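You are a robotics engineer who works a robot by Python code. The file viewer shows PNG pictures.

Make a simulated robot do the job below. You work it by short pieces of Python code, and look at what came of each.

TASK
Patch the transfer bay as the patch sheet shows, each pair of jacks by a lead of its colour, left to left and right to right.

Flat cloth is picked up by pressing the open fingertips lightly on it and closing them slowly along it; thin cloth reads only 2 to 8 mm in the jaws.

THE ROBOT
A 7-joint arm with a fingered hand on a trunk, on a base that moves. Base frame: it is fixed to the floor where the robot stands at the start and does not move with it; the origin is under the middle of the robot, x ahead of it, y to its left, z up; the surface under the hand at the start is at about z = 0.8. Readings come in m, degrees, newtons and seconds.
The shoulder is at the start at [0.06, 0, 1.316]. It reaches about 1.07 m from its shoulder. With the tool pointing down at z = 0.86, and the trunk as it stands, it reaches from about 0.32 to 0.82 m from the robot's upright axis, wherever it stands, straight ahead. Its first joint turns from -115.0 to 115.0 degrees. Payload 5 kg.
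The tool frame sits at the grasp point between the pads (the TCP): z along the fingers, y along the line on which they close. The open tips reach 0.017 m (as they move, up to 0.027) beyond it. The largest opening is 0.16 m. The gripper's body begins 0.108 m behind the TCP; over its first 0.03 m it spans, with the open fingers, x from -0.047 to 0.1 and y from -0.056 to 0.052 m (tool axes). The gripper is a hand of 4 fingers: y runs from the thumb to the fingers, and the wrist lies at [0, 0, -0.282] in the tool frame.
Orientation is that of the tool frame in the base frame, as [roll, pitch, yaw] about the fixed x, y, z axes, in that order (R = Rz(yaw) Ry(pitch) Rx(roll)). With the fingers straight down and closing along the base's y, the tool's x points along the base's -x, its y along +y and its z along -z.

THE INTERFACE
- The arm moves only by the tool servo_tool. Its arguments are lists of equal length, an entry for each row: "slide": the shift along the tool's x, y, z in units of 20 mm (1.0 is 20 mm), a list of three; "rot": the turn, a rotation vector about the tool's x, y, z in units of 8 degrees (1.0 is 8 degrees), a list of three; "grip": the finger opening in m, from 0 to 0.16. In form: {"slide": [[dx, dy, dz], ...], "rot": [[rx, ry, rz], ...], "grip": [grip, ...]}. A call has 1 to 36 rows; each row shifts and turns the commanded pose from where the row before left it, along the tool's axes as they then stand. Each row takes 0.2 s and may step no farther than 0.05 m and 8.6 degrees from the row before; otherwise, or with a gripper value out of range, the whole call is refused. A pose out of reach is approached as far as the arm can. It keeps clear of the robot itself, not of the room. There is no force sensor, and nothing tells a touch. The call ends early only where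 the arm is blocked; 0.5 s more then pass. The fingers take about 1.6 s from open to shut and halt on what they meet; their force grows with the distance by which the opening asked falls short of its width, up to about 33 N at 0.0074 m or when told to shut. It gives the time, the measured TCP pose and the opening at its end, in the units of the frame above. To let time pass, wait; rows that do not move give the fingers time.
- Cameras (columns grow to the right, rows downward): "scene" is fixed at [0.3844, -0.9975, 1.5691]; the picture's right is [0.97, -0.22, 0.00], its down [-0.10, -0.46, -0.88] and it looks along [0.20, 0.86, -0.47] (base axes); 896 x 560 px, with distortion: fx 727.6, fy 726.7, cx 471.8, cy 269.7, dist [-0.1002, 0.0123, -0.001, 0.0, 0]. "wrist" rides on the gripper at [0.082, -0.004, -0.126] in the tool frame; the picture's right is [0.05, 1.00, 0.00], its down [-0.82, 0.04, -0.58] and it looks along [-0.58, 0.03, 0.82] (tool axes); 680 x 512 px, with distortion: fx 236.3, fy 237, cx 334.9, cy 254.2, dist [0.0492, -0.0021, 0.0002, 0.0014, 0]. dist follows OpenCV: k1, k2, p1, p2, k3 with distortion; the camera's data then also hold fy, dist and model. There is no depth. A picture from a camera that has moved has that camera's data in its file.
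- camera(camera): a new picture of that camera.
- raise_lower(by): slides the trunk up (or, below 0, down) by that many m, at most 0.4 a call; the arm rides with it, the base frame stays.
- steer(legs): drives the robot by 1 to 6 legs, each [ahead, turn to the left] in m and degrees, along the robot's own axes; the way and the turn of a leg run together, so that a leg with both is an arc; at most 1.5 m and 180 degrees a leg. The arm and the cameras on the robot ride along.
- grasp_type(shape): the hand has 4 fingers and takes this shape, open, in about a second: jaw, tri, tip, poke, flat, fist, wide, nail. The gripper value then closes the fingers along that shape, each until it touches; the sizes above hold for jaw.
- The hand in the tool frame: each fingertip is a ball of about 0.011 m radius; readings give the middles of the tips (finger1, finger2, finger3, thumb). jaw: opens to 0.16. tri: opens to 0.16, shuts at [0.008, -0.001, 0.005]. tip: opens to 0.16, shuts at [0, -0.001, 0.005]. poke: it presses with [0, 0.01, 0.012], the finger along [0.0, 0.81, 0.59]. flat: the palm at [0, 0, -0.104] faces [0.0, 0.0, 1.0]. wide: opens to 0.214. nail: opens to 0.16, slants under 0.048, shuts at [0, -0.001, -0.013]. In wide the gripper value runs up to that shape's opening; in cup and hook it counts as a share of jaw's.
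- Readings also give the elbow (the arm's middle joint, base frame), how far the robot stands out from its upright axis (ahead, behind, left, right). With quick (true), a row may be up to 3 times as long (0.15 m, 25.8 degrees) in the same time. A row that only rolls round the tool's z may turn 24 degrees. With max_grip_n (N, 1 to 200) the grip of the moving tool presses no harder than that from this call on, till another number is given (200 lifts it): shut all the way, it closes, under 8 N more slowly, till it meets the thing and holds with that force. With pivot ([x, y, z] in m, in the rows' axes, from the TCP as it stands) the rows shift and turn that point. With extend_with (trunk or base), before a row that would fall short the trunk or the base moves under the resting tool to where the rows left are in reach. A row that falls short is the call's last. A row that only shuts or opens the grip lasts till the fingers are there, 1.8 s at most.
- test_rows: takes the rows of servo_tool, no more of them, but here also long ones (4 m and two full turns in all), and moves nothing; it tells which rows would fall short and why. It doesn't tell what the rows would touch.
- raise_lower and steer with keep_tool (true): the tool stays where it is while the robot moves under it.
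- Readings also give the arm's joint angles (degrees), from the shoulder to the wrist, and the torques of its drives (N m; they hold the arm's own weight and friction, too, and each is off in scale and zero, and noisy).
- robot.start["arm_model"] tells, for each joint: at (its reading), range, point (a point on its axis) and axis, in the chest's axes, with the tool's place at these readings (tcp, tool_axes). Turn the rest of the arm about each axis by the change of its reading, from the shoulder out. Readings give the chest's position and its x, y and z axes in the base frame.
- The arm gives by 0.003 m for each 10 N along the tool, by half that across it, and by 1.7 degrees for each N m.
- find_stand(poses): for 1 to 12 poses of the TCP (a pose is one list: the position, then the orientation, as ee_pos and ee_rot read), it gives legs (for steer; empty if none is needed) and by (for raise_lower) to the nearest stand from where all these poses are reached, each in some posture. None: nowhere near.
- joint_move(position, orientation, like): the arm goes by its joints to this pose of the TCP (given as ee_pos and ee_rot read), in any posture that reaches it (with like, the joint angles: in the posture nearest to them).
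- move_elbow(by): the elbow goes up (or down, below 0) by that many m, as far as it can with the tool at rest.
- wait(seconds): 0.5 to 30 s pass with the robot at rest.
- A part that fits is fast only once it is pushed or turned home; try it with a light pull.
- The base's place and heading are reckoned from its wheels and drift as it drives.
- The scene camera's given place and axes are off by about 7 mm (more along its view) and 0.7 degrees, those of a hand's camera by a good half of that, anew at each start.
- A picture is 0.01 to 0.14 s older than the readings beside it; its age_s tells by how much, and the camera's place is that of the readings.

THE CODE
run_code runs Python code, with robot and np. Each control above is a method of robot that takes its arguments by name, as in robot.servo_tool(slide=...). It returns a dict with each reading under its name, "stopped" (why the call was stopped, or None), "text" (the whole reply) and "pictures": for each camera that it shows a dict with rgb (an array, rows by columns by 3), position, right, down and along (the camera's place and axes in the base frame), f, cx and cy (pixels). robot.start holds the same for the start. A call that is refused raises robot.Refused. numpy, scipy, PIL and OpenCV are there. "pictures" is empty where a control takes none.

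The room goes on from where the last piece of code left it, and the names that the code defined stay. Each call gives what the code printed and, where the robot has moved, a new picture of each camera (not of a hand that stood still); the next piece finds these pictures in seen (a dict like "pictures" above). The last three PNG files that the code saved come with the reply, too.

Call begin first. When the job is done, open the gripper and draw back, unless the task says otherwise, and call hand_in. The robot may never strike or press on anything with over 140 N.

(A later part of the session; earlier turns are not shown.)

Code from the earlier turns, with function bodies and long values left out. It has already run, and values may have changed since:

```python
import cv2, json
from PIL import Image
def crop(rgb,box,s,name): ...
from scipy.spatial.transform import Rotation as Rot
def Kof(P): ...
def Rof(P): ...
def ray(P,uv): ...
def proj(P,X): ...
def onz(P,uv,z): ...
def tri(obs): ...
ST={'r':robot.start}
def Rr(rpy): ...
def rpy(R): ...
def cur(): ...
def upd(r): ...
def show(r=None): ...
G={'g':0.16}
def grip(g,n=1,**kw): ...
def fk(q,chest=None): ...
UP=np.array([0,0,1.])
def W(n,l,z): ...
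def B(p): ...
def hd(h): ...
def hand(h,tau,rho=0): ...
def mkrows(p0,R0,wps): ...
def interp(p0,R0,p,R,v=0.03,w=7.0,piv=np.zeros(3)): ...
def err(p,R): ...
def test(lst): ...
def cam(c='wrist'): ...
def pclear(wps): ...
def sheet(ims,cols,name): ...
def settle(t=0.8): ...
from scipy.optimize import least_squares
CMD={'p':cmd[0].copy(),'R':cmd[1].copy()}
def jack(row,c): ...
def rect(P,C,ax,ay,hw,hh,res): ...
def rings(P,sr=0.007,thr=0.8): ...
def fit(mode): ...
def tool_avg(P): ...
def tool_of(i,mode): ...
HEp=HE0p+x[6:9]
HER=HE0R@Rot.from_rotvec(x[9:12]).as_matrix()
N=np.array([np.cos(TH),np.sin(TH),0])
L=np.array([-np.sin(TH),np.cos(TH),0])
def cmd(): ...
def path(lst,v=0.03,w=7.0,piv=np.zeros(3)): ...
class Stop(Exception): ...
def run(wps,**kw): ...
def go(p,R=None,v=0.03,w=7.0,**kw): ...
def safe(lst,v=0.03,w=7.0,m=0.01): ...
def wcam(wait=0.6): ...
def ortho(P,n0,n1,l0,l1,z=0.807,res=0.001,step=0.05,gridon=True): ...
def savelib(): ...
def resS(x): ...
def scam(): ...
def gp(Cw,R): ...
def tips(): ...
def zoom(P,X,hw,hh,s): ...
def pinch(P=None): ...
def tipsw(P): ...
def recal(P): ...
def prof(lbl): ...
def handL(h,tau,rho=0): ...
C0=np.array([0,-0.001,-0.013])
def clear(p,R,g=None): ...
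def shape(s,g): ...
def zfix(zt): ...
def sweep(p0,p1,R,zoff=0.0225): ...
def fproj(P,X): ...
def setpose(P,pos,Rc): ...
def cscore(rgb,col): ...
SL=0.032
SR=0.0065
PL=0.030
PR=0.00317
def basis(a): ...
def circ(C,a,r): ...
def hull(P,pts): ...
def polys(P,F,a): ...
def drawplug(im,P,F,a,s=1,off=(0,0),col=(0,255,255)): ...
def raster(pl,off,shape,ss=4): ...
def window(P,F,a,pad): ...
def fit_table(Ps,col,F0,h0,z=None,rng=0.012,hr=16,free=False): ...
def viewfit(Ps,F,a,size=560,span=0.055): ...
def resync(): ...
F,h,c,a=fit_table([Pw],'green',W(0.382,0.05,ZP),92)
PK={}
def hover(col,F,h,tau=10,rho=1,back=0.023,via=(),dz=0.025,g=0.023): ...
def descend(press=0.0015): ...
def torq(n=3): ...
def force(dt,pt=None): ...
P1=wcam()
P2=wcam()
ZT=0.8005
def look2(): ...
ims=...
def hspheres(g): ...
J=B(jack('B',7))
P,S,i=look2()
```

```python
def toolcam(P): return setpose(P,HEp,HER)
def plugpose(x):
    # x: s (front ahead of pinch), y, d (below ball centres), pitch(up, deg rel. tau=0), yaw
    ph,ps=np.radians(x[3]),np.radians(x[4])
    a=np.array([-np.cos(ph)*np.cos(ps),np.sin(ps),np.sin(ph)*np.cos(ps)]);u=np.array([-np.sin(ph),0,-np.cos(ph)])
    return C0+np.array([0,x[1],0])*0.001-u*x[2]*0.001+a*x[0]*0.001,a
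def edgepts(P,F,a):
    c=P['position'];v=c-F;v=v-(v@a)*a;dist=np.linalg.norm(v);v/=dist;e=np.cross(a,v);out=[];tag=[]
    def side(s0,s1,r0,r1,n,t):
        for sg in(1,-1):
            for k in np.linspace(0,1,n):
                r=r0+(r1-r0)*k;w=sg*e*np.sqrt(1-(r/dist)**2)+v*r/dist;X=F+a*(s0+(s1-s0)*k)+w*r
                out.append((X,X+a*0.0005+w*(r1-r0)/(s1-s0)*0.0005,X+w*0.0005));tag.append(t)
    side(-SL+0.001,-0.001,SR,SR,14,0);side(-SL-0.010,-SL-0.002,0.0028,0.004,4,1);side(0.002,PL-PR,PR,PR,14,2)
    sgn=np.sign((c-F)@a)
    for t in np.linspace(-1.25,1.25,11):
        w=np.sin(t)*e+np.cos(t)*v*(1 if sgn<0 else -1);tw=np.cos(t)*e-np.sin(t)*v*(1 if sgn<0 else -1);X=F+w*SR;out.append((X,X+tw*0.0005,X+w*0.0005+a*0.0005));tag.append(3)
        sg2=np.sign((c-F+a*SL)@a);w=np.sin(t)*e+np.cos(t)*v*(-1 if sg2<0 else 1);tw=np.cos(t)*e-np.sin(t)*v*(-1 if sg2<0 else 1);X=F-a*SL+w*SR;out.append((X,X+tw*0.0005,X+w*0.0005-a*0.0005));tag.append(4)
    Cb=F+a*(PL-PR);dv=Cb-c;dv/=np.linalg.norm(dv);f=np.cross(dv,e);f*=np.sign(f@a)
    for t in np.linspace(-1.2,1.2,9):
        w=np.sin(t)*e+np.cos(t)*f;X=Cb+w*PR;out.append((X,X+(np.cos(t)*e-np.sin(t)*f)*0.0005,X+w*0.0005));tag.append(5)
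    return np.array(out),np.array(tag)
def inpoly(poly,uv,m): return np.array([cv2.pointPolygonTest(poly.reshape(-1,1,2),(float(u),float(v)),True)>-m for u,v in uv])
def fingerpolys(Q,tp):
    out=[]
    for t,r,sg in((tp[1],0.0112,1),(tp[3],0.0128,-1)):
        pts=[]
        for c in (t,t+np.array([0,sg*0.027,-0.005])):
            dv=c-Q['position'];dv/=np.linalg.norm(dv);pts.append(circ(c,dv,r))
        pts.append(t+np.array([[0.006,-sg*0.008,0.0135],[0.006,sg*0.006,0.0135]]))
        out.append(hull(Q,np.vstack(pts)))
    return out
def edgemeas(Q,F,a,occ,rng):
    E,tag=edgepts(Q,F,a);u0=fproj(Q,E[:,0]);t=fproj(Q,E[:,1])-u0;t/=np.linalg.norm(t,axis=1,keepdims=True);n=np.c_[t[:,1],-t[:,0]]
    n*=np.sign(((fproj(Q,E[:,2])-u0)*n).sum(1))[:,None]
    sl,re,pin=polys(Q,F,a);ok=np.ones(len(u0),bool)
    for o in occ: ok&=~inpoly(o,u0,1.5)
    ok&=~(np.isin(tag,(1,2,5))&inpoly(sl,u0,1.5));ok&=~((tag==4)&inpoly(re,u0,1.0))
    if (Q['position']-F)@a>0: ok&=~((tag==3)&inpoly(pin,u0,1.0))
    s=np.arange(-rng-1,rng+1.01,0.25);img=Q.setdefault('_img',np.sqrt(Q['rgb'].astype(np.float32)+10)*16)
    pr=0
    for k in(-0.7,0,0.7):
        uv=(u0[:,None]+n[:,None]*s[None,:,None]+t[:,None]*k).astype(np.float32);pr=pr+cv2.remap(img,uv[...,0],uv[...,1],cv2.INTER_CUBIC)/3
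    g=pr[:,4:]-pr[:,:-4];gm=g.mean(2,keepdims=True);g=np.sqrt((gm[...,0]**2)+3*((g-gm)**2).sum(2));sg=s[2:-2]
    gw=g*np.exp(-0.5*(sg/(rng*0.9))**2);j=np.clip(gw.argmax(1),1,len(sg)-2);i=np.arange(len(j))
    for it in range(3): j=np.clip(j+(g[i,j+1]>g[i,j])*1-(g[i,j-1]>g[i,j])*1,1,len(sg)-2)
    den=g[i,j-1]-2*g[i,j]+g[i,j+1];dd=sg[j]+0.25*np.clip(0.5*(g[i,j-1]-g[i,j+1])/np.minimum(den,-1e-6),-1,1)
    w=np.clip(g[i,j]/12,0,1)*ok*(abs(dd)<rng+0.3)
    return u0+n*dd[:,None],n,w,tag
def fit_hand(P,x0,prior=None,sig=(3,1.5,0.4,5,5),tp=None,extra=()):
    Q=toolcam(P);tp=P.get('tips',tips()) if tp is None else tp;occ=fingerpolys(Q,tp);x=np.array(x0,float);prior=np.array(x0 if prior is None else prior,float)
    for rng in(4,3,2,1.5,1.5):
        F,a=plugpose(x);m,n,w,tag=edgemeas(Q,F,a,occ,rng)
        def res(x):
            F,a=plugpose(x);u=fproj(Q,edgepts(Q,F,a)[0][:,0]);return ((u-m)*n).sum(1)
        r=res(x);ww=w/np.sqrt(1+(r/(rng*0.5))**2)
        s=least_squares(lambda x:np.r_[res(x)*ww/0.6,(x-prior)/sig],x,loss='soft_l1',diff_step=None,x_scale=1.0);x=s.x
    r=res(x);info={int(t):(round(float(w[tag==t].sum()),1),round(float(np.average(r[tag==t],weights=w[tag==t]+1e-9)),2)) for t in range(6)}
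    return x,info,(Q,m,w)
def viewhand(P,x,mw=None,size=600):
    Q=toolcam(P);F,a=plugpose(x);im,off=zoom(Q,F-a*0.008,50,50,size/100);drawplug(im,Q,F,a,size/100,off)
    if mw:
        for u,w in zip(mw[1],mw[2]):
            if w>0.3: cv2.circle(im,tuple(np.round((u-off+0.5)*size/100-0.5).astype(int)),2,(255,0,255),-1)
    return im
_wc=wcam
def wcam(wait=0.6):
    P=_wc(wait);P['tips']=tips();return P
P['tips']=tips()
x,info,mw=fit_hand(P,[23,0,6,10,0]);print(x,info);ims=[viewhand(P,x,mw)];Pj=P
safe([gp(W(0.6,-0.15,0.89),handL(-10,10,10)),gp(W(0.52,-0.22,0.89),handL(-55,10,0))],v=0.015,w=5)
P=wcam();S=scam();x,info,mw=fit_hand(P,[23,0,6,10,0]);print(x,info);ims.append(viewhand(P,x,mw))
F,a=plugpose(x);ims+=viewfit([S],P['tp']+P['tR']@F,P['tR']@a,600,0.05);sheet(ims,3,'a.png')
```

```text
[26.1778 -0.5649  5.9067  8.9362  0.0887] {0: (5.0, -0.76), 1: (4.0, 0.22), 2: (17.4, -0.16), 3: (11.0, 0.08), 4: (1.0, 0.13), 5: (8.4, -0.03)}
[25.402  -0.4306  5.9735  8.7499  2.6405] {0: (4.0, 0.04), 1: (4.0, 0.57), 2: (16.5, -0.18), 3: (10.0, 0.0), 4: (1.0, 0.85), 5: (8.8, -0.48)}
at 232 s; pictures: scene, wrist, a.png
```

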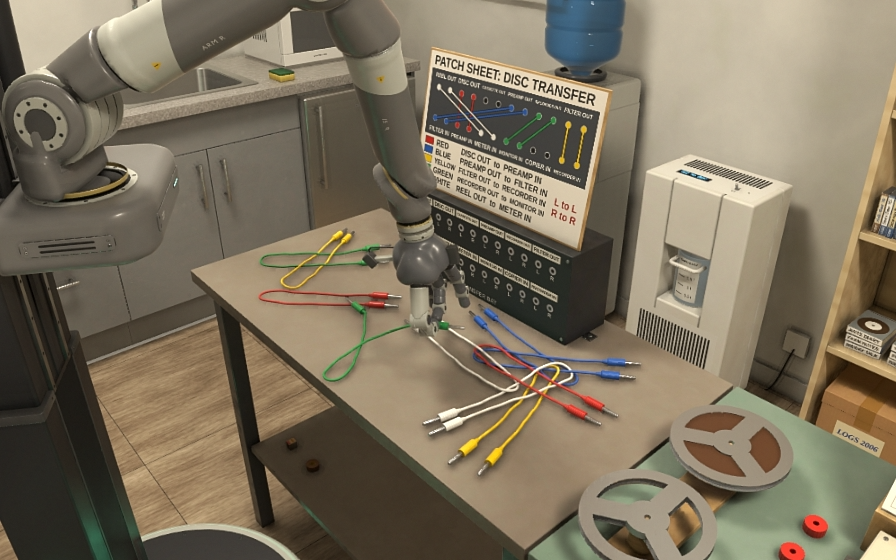

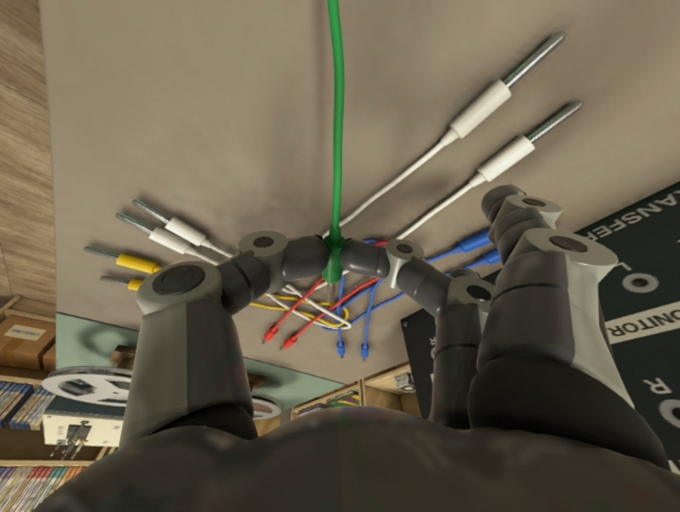

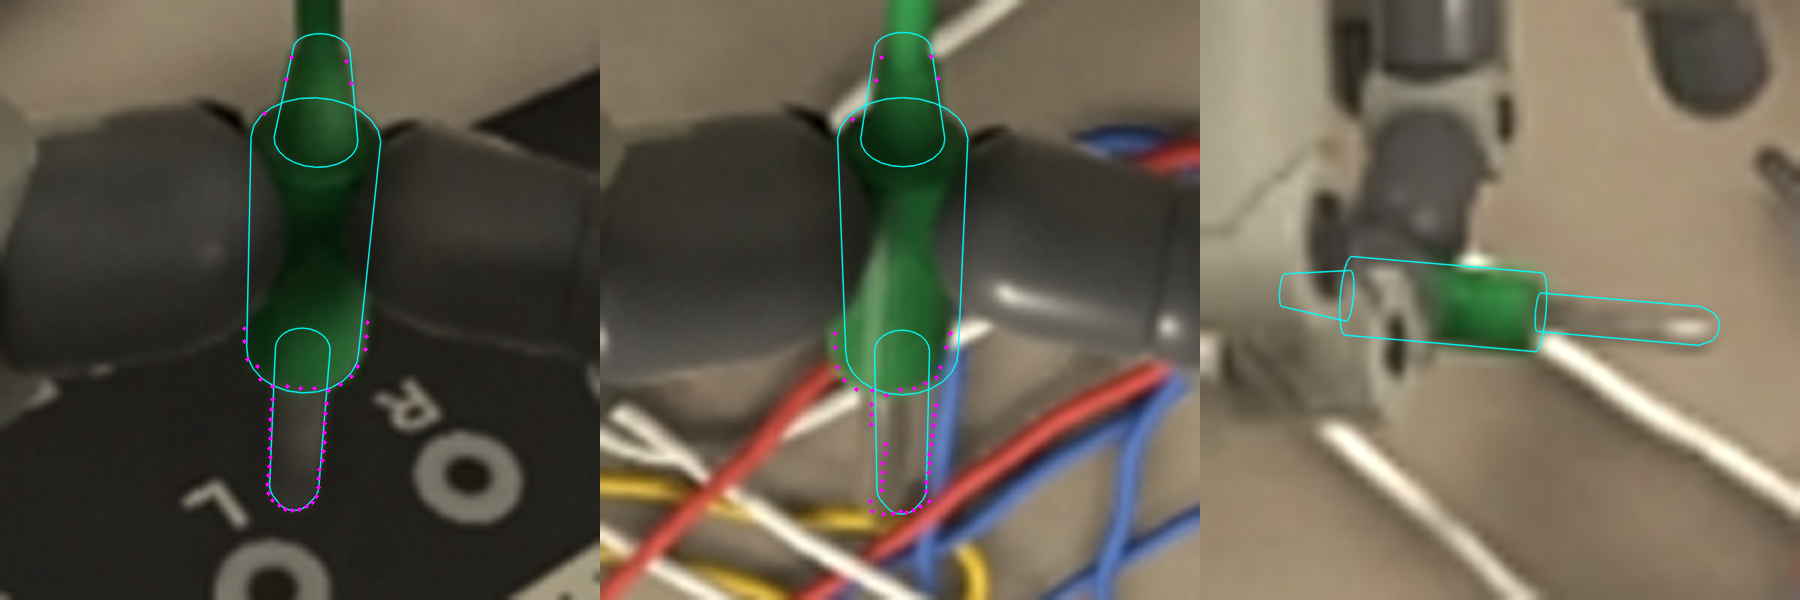

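```python
SR=0.007;ZP=ZT+0.007
def panel_fix(P,x=None,verbose=True):
    d=rings(P,sr=0.004,thr=0.8);Q=toolcam(P);occ=fingerpolys(Q,P['tips'])
    if x is not None: occ+=list(polys(Q,*plugpose(x)))
    for k in list(d):
        uv=fproj(P,circ(jack(*k),N,0.0085))
        if any(inpoly(o,uv,1.0).any() for o in occ): del d[k]
    ks=list(d)
    if not ks: print('no rings');return P['tp'],P['tR'],[]
    X=np.array([jack(*k) for k in ks]);U=np.array([d[k] for k in ks]);c0=P['tp']+P['tR']@C0
    def pose(y):
        R=Rot.from_rotvec(y[3:]*0.001).as_matrix()@P['tR'];return c0+y[:3]*0.001-R@C0,R
    def res(y):
        p,R=pose(y);return np.r_[((fproj(setpose(P,p+R@HEp,R@HER),X)-U)/0.15).ravel(),y[:3]/0.8,y[3:]/2.0]
    s=least_squares(res,np.zeros(6),loss='soft_l1')
    if verbose: print('  rings',''.join('%s%d '%k for k in ks),'corr',B(s.x[:3]).round(2),'rms',round(float((s.fun[:-6]*0.15).std()),2))
    return pose(s.x)+(ks,)
IN={}
def measure(key,fitp=True):
    P=wcam(0.7)
    if fitp:
        x,info,mw=fit_hand(P,IN['x'],prior=IN['x0']);IN['x']=x
    else: x=IN['x'];mw=None;info=''
    p,R,ks=panel_fix(P,x);F,a=plugpose(x);tip=p+R@(F+a*PL);aw=B(R@a);e=B(tip-jack(*key))*1000
    print('  x',x.round(2),'tip-hole',e.round(2),'axis deg',np.degrees(aw[1:]).round(1),{k:v for k,v in info.items() if k in(2,3,5)} if info else '')
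    IN.update(p=p,R=R,P=P,e=e)
    im=viewhand(P,x,mw,450);Q=setpose(P,p+R@HEp,R@HER);off=np.round(proj(toolcam(P),F-a*0.008)[0])-50
    for r in(0.0037,0.0082): cv2.polylines(im,[np.round(((fproj(Q,circ(jack(*key),N,r))-off+0.5)*4.5-0.5)*16).astype(np.int32)],True,(255,255,0),1,cv2.LINE_AA,4)
    return im
def want(key,depth,rho,x=None,dl=0,dz=0,dpitch=0,dyaw=0):
    x=IN['x'] if x is None else x;F,a=plugpose(x);R=handL(0,x[3],rho);aw=R@a
    tgt=N+UP*np.radians(dpitch)+L*np.radians(dyaw);tgt/=np.linalg.norm(tgt)
    R=Rot.from_rotvec(np.cross(aw,tgt)).as_matrix()@R
    return jack(*key)+W(depth,dl,dz)-R@(F+a*PL),R
def correct(key,depth,rho,v=0.005,**kw):
    p,R=want(key,depth,rho,**kw);F,a=plugpose(IN['x']);T=F+a*PL
    dR=R@IN['R'].T;Rc=dR@CMD['R'];tipc=CMD['p']+CMD['R']@T+((p+R@T)-(IN['p']+IN['R']@T))
    return run(path([(tipc-Rc@T,Rc)],v=v,w=2,piv=T))
IN['x0']=np.array([24,0,6.2,10,0]);IN['x']=np.array([26,-0.5,6,9,0]);key=('B',7);rho=32
safe([gp(W(0.6,-0.15,0.89),handL(-10,10,10)),want(key,-0.022,rho)],v=0.015,w=5)
ims=[measure(key)];correct(key,-0.018,rho);ims.append(measure(key));correct(key,-0.005,rho);ims.append(measure(key));sheet(ims,3,'a.png');show();print(ST['r']['elbow'],clear(*cmd())[:3])
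```

```text
rings B1 B2 B3 B6 B8  corr [-0.1   1.43 -1.  ] rms 0.04
  x [23.11 -0.14  6.24  4.24 -1.06] tip-hole [-24.67  -4.55   5.54] axis deg [-3.6  3.8] {2: (16.6, -0.09), 3: (11.0, 0.03), 5: (7.7, -0.16)}
  rings B1 B2 B3 B6 B7 B8 B11  corr [ 0.13  0.3  -1.29] rms 0.05
  x [25.61 -0.39  6.29  8.43 -0.36] tip-hole [-18.12   4.62  -2.93] axis deg [ 2.8 -3.6] {2: (15.8, 0.03), 3: (11.0, 0.34), 5: (8.5, -0.08)}
  rings B2 B3 B6 B8 B11  corr [-0.89  1.   -0.64] rms 0.04
  x [25.74 -0.44  6.26  8.51 -0.5 ] tip-hole [-4.41 -0.34 -0.61] axis deg [0.1 0.1] {2: (16.4, -0.18), 3: (11.0, 0.14), 5: (8.2, -0.06)}
t 239.8 p [0.6483, 0.24, 0.8606] [147.7, 7.7, -154.4] g 0.0042 q [25.6, 91.6, 59.5, 74.5, -59.4, 55.1, -108.2]
[0.4232, -0.1361, 1.2882] [(np.float64(0.016217212983795647), 's3/bay'), (np.float64(0.02335777746176816), 's3k/bay'), (np.float64(0.029380407226586122), 'body/bay')]
at 240 s; pictures: scene, wrist, a.png
```

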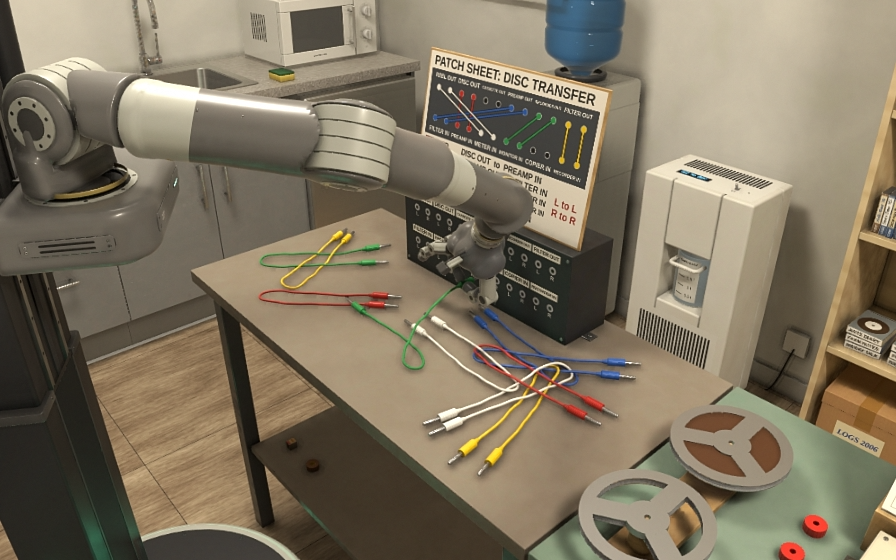

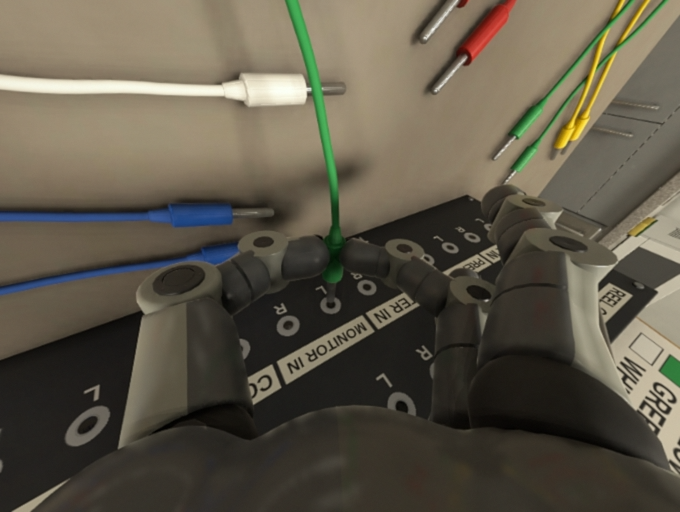

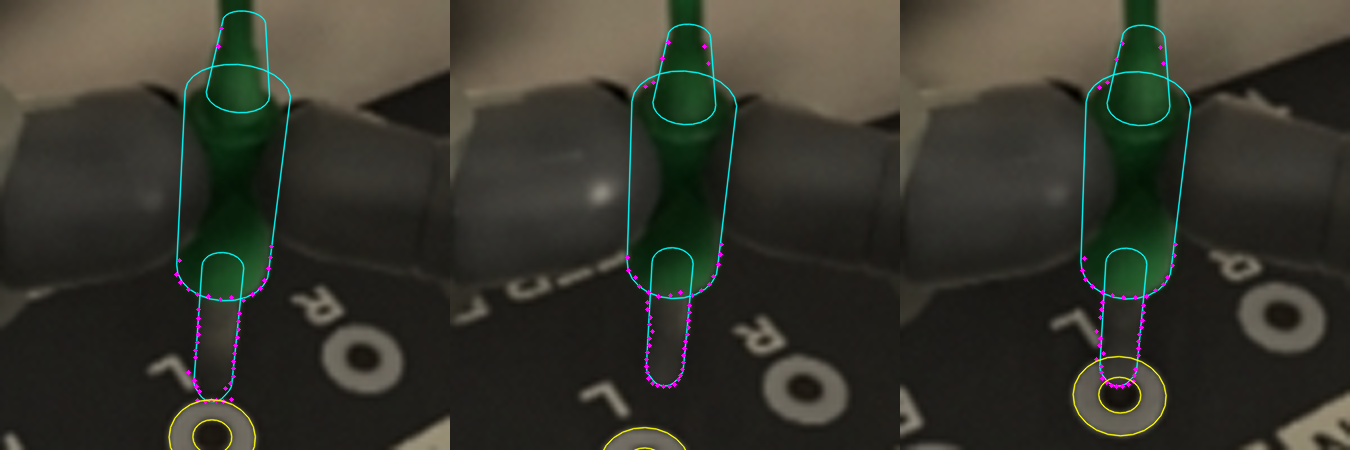

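```python
correct(key,-0.003,rho);ims=[measure(key,False)];t0=torq()
for i in range(5):
    go(CMD['p']+N*0.003,v=0.0015);t1=torq(2);ims.append(measure(key,False));f=force(t1-t0);print('force',f.round(1),ST['r']['grip_width'])
    if np.linalg.norm(f)>9: break
sheet(ims,3,'a.png')
```

```text
rings T7 B2 B3 B6 B8 B11  corr [-0.25  0.71 -0.27] rms 0.08
  x [25.74 -0.44  6.26  8.51 -0.5 ] tip-hole [-2.97 -0.19 -0.09] axis deg [ 0.1 -0.3] 
  rings T7 B2 B3 B8 B11  corr [-0.53  1.78 -1.41] rms 0.08
  x [25.74 -0.44  6.26  8.51 -0.5 ] tip-hole [ 0.04  0.12 -0.58] axis deg [ 0.1 -0.3] 
force [-0.   0.1 -0.1] 0.0042
  rings T7 B2 B3 B8 B11  corr [-0.22  0.68 -0.49] rms 0.07
  x [25.74 -0.44  6.26  8.51 -0.5 ] tip-hole [ 3.46  0.52 -1.03] axis deg [ 0.1 -0.3] 
force [-0.3  0.  -0.2] 0.0042
  rings T7 B2 B3 B8 B11  corr [0.03 0.32 0.03] rms 0.06
  x [25.74 -0.44  6.26  8.51 -0.5 ] tip-hole [ 6.48  1.09 -1.22] axis deg [ 0.1 -0.3] 
force [ 0.3 -0.1 -0. ] 0.0042
  rings T7 B2 B3 B4 B8 B11  corr [-0.72  1.46 -0.9 ] rms 0.07
  x [25.74 -0.44  6.26  8.51 -0.5 ] tip-hole [ 8.92  0.84 -0.5 ] axis deg [ 0.1 -0.3] 
force [ 0.   0.2 -0.4] 0.0042
  rings T7 B2 B3 B4 B8 B11  corr [-0.56  1.38 -0.72] rms 0.05
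  x [25.74 -0.44  6.26  8.51 -0.5 ] tip-hole [11.61  0.87 -0.87] axis deg [ 0.1 -0.2] 
force [-2.4  0.1 -0.2] 0.0042
at 255 s; pictures: scene, wrist, a.png
```

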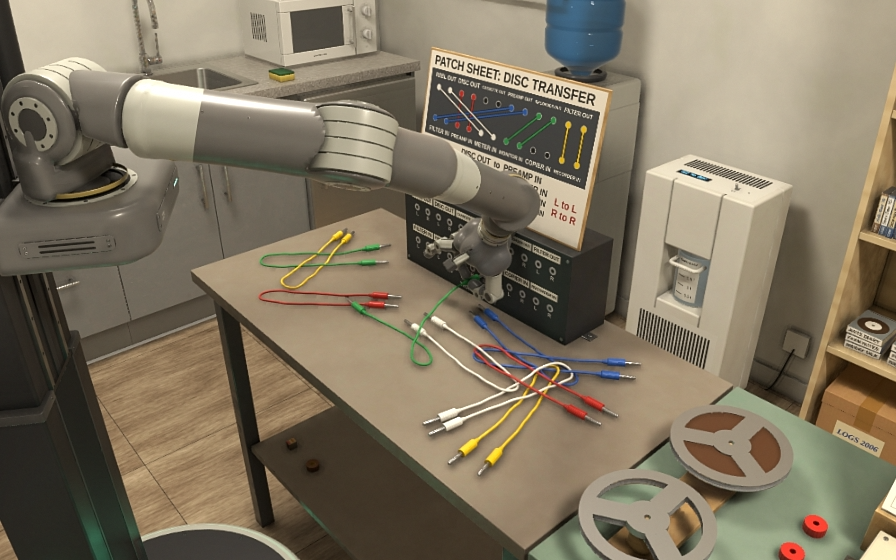

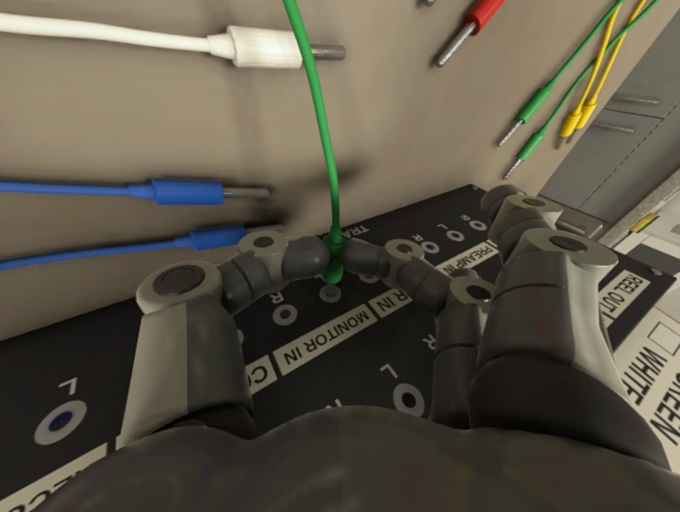

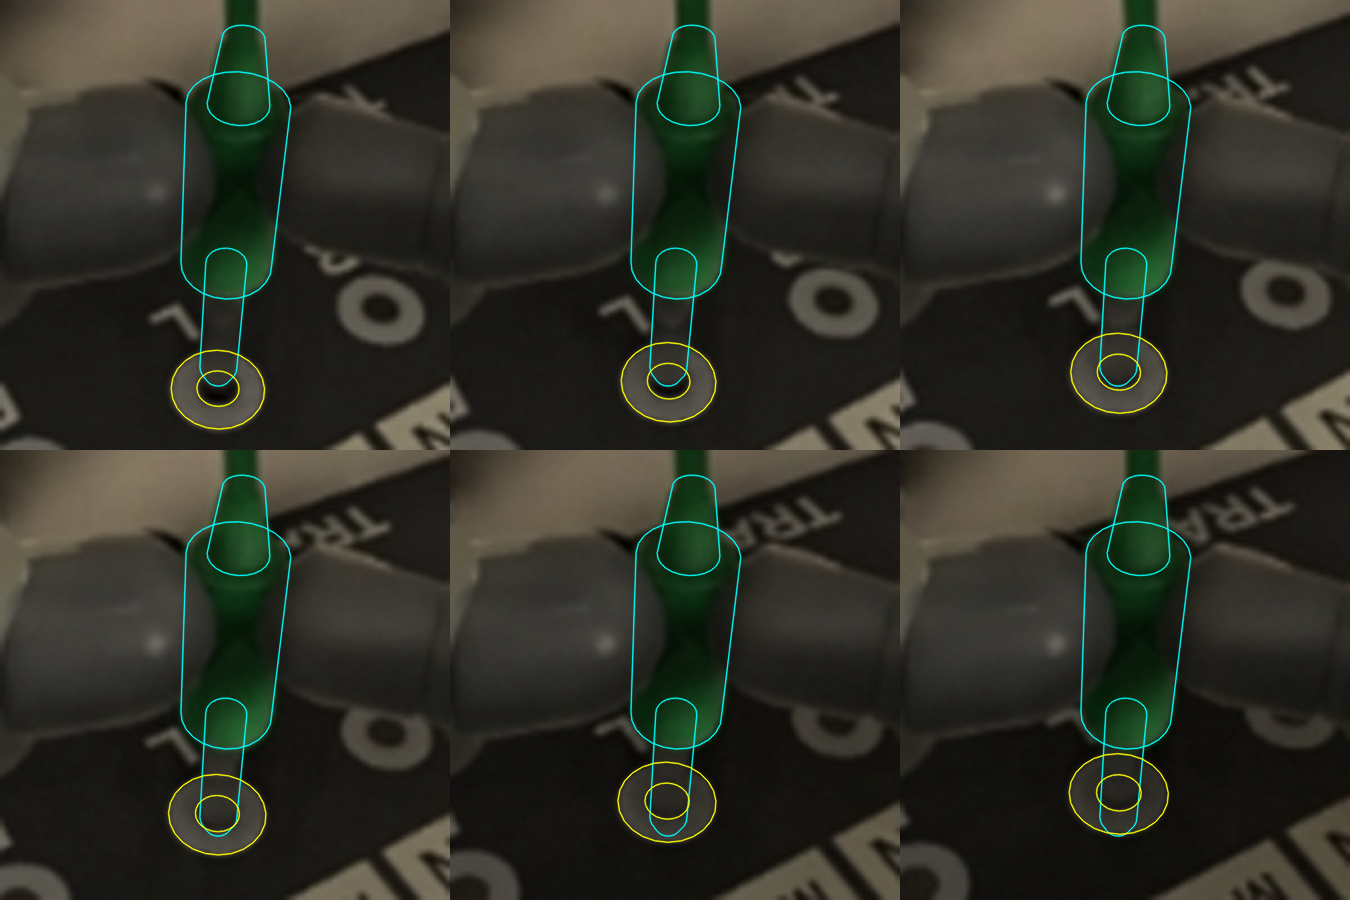

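```python
go(CMD['p']-N*0.02,v=0.003);go(CMD['p']-N*0.03,v=0.01)
lst=[gp(W(0.6,-0.08,0.95),handL(0,10,5)),gp(W(0.53,-0.03,1.15),handL(0,10,0)),gp(W(0.52,0.0,1.42),handL(0,10,0))]
safe(lst[:1],v=0.015,w=5);r=upd(robot.move_elbow(by=0.25));print(r['elbow'],*err(*cmd()))
safe(lst[1:],v=0.02,w=5);P=wcam(2);x,info,mw=fit_hand(P,IN['x'],prior=IN['x0']);print(x,info,tips().ravel());show()
Image.fromarray(viewhand(P,x,mw)).save('a.png')
```

```text
[0.3736, 0.0419, 1.5502] [-1.4124  0.8067  1.1666] [ 0.2212 -0.1505  0.0473]
[24.6876 -0.8983  6.3436  2.2804  0.1784] {0: (5.0, 1.06), 1: (4.0, 0.22), 2: (17.8, 0.04), 3: (11.0, 0.68), 4: (2.0, 0.33), 5: (9.0, -0.34)} [ 0.0301  0.0967  0.0025 -0.0002  0.0114 -0.0124 -0.0301  0.0971  0.0034 -0.0006 -0.0174 -0.0141]
t 268.4 p [0.4503, 0.2573, 1.41] [-180.0, 10.1, -150.3] g 0.0048 q [-1.1, -2.7, 31.5, 101.1, -23.6, 84.4, -111.7]
at 269 s; pictures: scene, wrist, a.png
```

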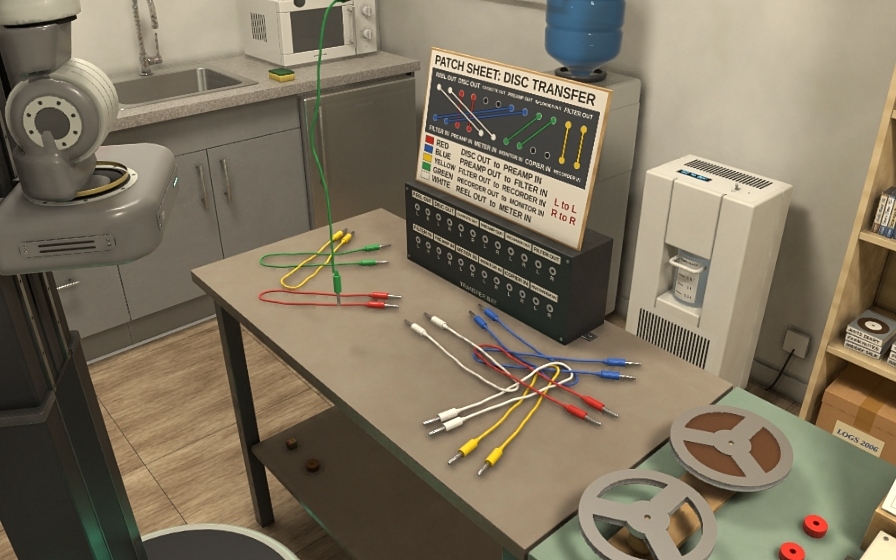

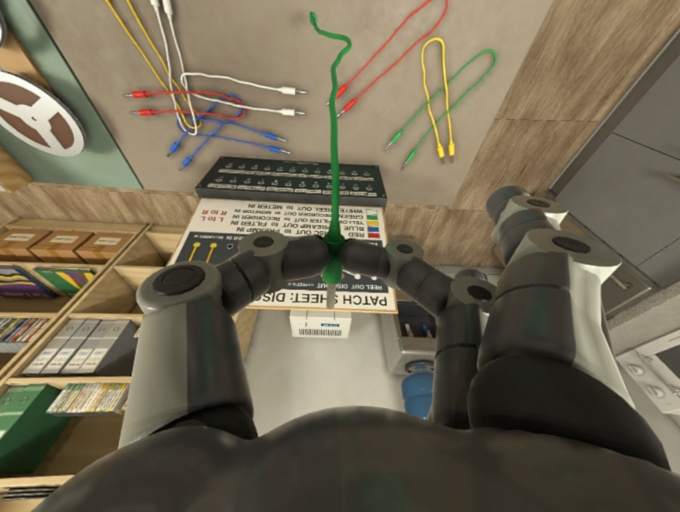

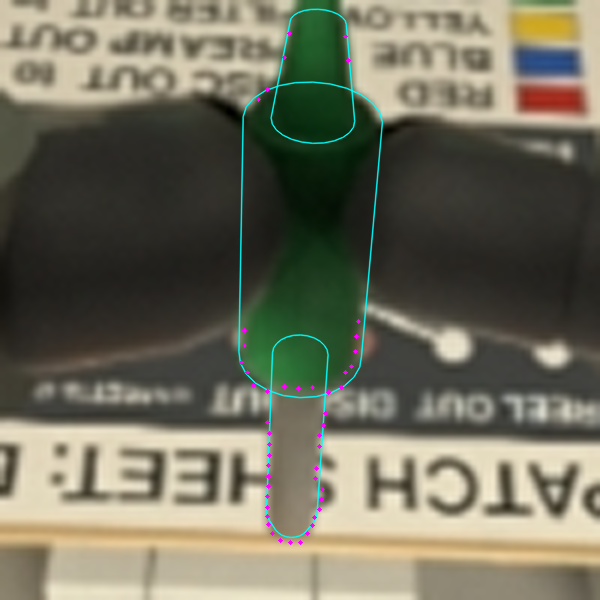

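```python
S=scam();X,e=tri([(S,(339,305)),(P,(311,12))]);print('tip',B(X),e)
R=handL(0,5,0)
safe([gp(W(0.48,0.26,1.42),R)],v=0.012);settle(2)
S1=scam()
safe([gp(W(0.48,0.26,1.36),R),gp(W(0.47,0.33,1.27),R),gp(W(0.56,0.36,1.12),R),gp(W(0.68,0.33,0.95),R),gp(W(0.79,0.30,0.85),R)],v=0.012);show()
S=scam();Image.fromarray(ortho(S,0.3,0.9,-0.05,0.47,res=0.0008)).save('a.png')
```

```text
tip [ 0.4288 -0.0542  0.8858] [array([-0.5,  0.1]), array([-0.2,  0.6])]
Traceback (most recent call last):
  File "code32", line 6, in <module>
    safe([gp(W(0.48,0.26,1.36),R),gp(W(0.47,0.33,1.27),R),gp(W(0.56,0.36,1.12),R),gp(W(0.68,0.33,0.95),R),gp(W(0.79,0.30,0.85),R)],v=0.012);show()
    ~~~~^^^^^^^^^^^^^^^^^^^^^^^^^^^^^^^^^^^^^^^^^^^^^^^^^^^^^^^^^^^^^^^^^^^^^^^^^^^^^^^^^^^^^^^^^^^^^^^^^^^^^^^^^^^^^^^^^^^^^^^^^^^^^^^^^^^
  File "code10", line 38, in safe
    if not t.startswith('every') or c[0]<m: raise Stop(str(c)+t)
                                            ^^^^^^^^^^^^^^^^^^^^
Stop: (np.float64(0.019), 's1/table')would fall short: row 5 (row 5: the arm is stretched; short by 0.039 m and 0.0 degrees; no clear posture reaches the last pose from here; it does with the base 0.2 m ahead and 0.0 to the left; it does with the tool turned by [29.0, -8.0, 2.0] degrees about the base axes; with extend_with the robot looks for a place from which the rows are in reach)
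fingertips at the last pose, as now bent (base frame): [[0.467, 0.721, 0.833], [0.534, 0.662, 0.85], [0.519, 0.752, 0.838], [0.548, 0.636, 0.853]]
at 279 s; pictures: scene, wrist
```

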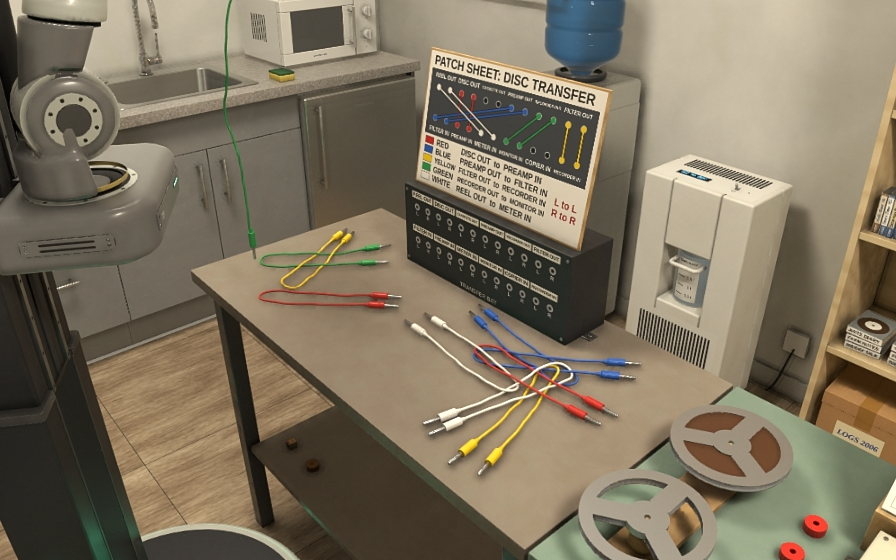

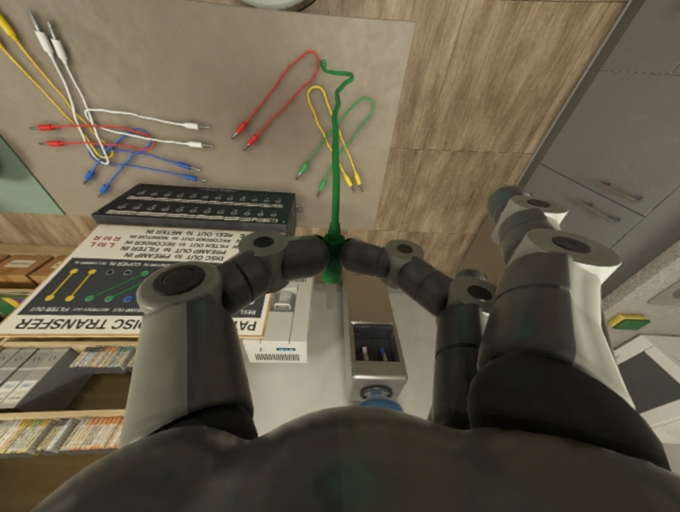

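```python
R=handL(0,8,0)
lst=[gp(W(0.50,0.31,1.42),R),gp(W(0.50,0.31,1.33),R),gp(W(0.55,0.37,1.2),R),gp(W(0.62,0.37,1.05),R),gp(W(0.70,0.35,0.93),R),gp(W(0.755,0.295,0.85),R)]
print(test(lst))
safe(lst[:1],v=0.008);settle(2)
safe(lst[1:],v=0.012);show()
S=scam();Image.fromarray(ortho(S,0.3,0.9,-0.05,0.47,res=0.0008)).save('a.png')
```

```text
every row is in reach
fingertips at the last pose, as now bent (base frame): [[0.44, 0.7, 0.831], [0.506, 0.64, 0.85], [0.491, 0.73, 0.839], [0.52, 0.614, 0.852]]
t 299.4 p [0.5084, 0.6289, 0.8424] [180.0, 8.3, -150.2] g 0.0045 q [-45.7, 88.5, 30.8, 38.6, -59.6, 61.6, -65.3]
at 299 s; pictures: scene, wrist, a.png
```

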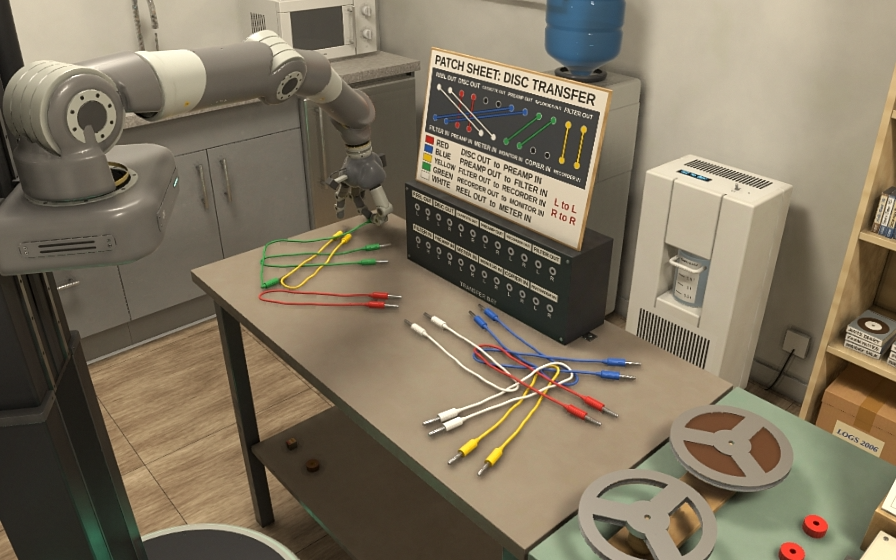

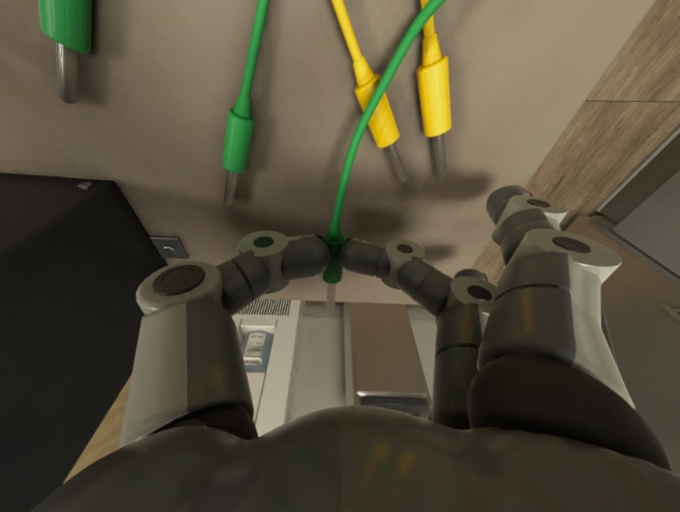

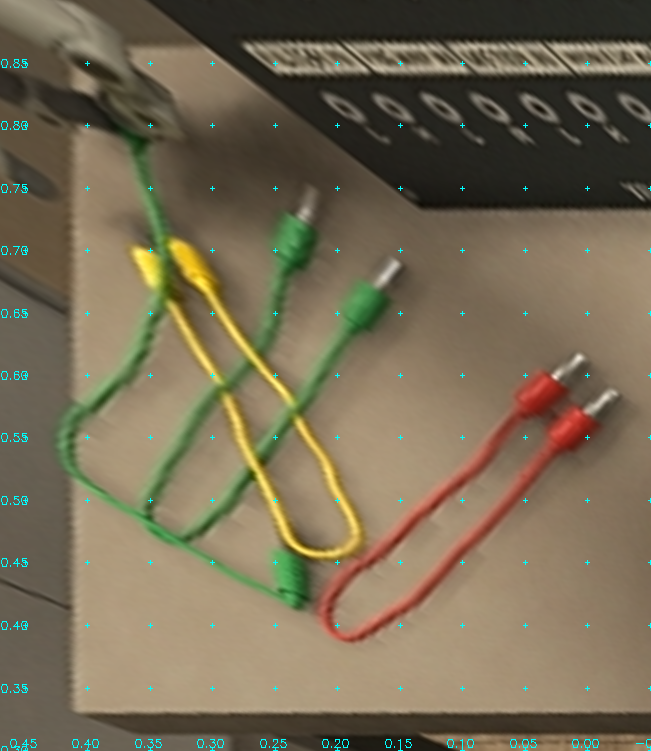

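```python
R=handL(0,8,1)
go(*gp(W(0.755,0.295,0.825),R),v=0.008);P=wcam();d=P['tp']-CMD['p'];print(d)
go(*gp(W(0.755,0.295,0.8145)-UP*d[2],R),v=0.004)
grip(0.02,max_grip_n=200);P=wcam()
go(CMD['p']+UP*0.03,v=0.008);P2=wcam()
F,h,c,a=fit_table([P2],'green',W(0.78,0.295,ZP),0);print(B(F),h,c);sheet(viewfit([P,P2],F,a),2,'a.png')
for g,f in ((0.004,5),(0.01,200),(0.002,5),(0.01,200),(0.001,5),(0.01,200),(0.0005,12),(0.023,200)):
    grip(g,max_grip_n=f);settle(2);print(g,f,ST['r']['grip_width'],tips()[:,1:].ravel())
```

```text
[-0.0033 -0.0035  0.0039]
[0.778  0.2928 0.8075] -5.828164446395339 -1.082929629698979
0.004 5 0.0036 [ 0.1241 -0.0146  0.0133 -0.011   0.1238 -0.0152 -0.0156 -0.0144]
0.01 200 0.0086 [ 0.1241 -0.0146  0.0148 -0.0116  0.1238 -0.0152 -0.0183 -0.0144]
0.002 5 0.0 [ 0.0997  0.0016  0.0077 -0.0115  0.0997  0.0023 -0.0109 -0.0139]
0.01 200 0.0094 [ 0.1216 -0.0128  0.0148 -0.0131  0.123  -0.0128 -0.0174 -0.0136]
0.001 5 0.0 [ 0.0998  0.0022  0.0082 -0.013   0.1062  0.0003 -0.0112 -0.0138]
0.01 200 0.0099 [ 0.1253 -0.0145  0.015  -0.0121  0.1244 -0.0145 -0.018  -0.0132]
0.0005 12 0.0 [ 0.1012  0.003   0.0073 -0.012   0.0939  0.005  -0.0108 -0.0151]
0.023 200 0.0217 [ 0.1251 -0.0145  0.022  -0.0122  0.1242 -0.0155 -0.0251 -0.0139]
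at 331 s; pictures: scene, wrist, a.png
```

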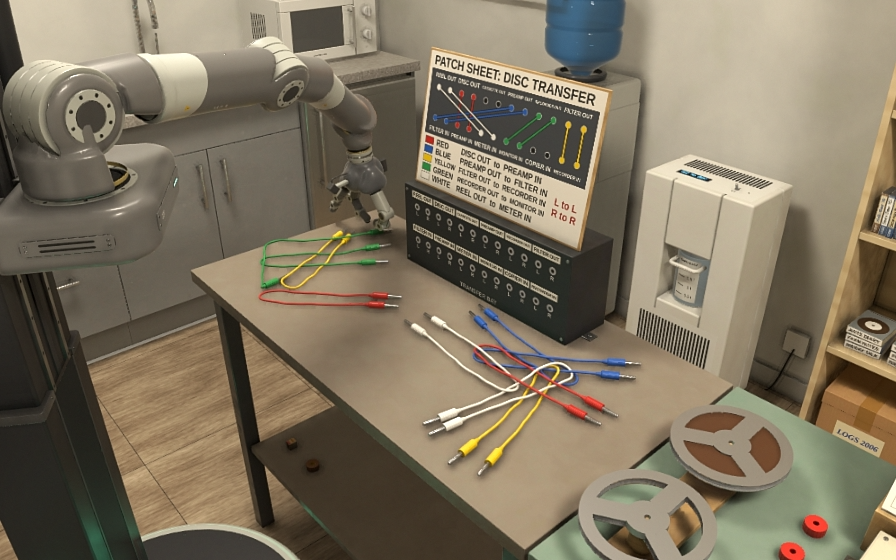

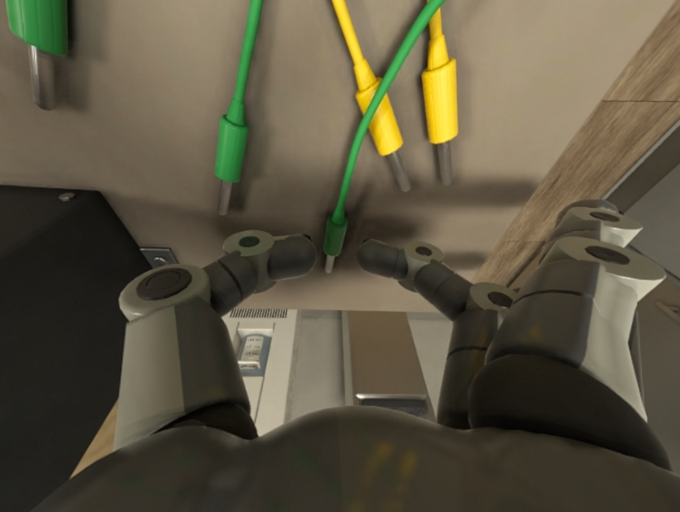

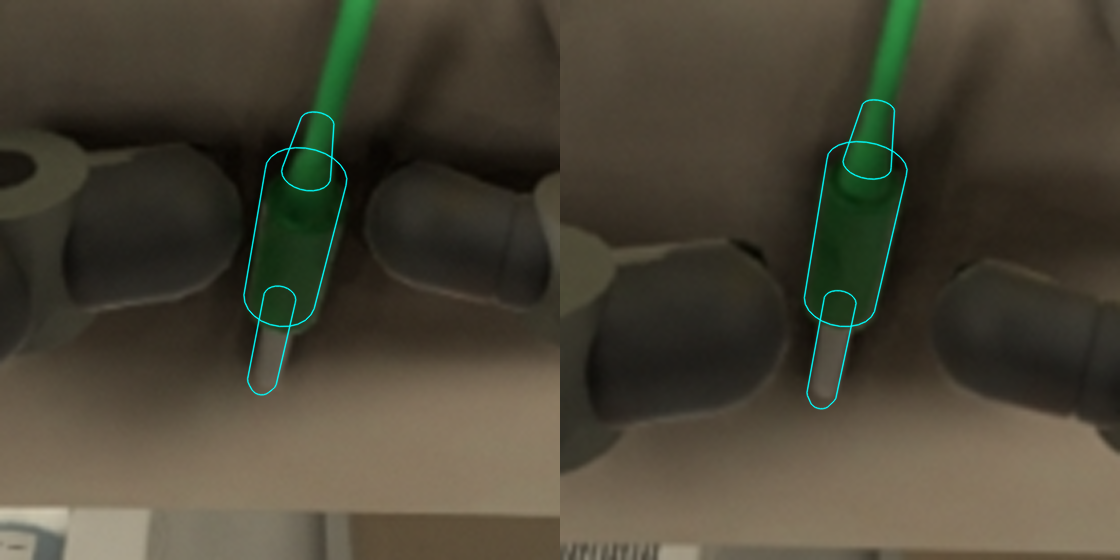

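```python
def pickR(h,tau,rho,psi):
    return handL(h+psi,tau,rho)
def hover(col,F,h,tau=15,rho=2.5,psi=9,back=0.024,via=(),dz=0.025,g=0.024,refit=True):
    if ST['r']['shape']!='nail' or abs(G['g']-g)>0.001: shape('nail',g)
    R=pickR(h,tau,rho,psi);Cw=F-hd(h)*back;Cw[2]=ZT+0.013
    safe(list(via)+[gp(Cw+UP*(dz+0.03),R),gp(Cw+UP*dz,R)],m=0.003)
    P=wcam();F2,h2,c,a=fit_table([P],col,F,h,rng=0.006,hr=8) if refit else (F,h,0,hd(h))
    d=P['tp']-CMD['p'];print('fit',B(F2),round(h2,1),round(c,2),'shift',B(F2-F)*1000,'off',B(d)*1000,ST['r']['joint angles'])
    PK.update(col=col,F=F2,h=h2,tau=tau,rho=rho,psi=psi,back=back,d=d,P=P);return viewfit([P],F2,a,450)
def descend(fmin=3.5):
    F,h=PK['F'],PK['h'];R=pickR(h,PK['tau'],PK['rho'],PK['psi']);Cw=F-hd(h)*PK['back'];Cw[2]=ZT+0.013
    d=PK['d'].copy()
    go(*gp(Cw+UP*0.007-d,R),v=0.008);t0=torq(3);P=wcam(0);d=0.4*d+0.6*(P['tp']-CMD['p'])
    go(*gp(Cw+UP*0.001-d,R),v=0.003)
    for i in range(7):
        f=force(torq(2)-t0);P=wcam(0);print('  z',round(B(pinch(P))[2],4),'cmd',round((CMD['p']+R@C0+d)[2],4),'f',f.round(1))
        if f[2]>fmin: break
        go(CMD['p']-UP*0.0012)
    print('pinch-aim',(B(pinch(P)-Cw)*1000).round(1));PK['z']=B(pinch(P))[2];PK['t0']=t0
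    return viewfit([P],F,hd(h),450)
def close(g=0.004,f=12,lift=0.03):
    grip(g,max_grip_n=5);settle(0.6);w1=ST['r']['grip_width']
    go(CMD['p']+UP*0.008,v=0.004);grip(g,max_grip_n=f);go(CMD['p']+UP*(lift-0.008),v=0.008);P=wcam()
    IN['x0']=np.array([PK['back']*1000,0,6.2,PK['tau'],-PK['psi']*0.8]);x,info,mw=fit_hand(P,IN['x0']);IN['x']=x
    print('width',w1,ST['r']['grip_width'],'x',x.round(2),info,tips()[:,1:].ravel());return [viewhand(P,x,mw,450)]
ims=hover('green',W(0.781,0.2928,ZP),-5,refit=False);ims+=descend();ims+=close();sheet(ims,3,'a.png')
```

```text
fit [0.781  0.2928 0.8075] -5 0 shift [0. 0. 0.] off [-5.5011 -2.0116  3.3255] [-41.8, 84.8, 31.0, 52.3, -64.9, 45.3, -53.4]
  z 0.8144 cmd 0.8145 f [-0.1  0.2 -0.5]
  z 0.8134 cmd 0.8133 f [0.7 0.3 0.3]
  z 0.8133 cmd 0.8121 f [-0.   0.1  2.6]
  z 0.8131 cmd 0.8109 f [-0.5 -0.6  4.1]
pinch-aim [ 0.   0.1 -0.4]
width 0.0092 0.0066 x [19.83 -0.45  6.33 11.76 -8.38] {0: (6.3, 0.24), 1: (2.0, 0.03), 2: (11.9, 0.51), 3: (9.0, 0.09), 4: (0.4, -0.3), 5: (5.5, -0.37)} [ 0.0982  0.0029  0.0129 -0.0115  0.097   0.0044 -0.0193 -0.0132]
at 347 s; pictures: scene, wrist, a.png
```

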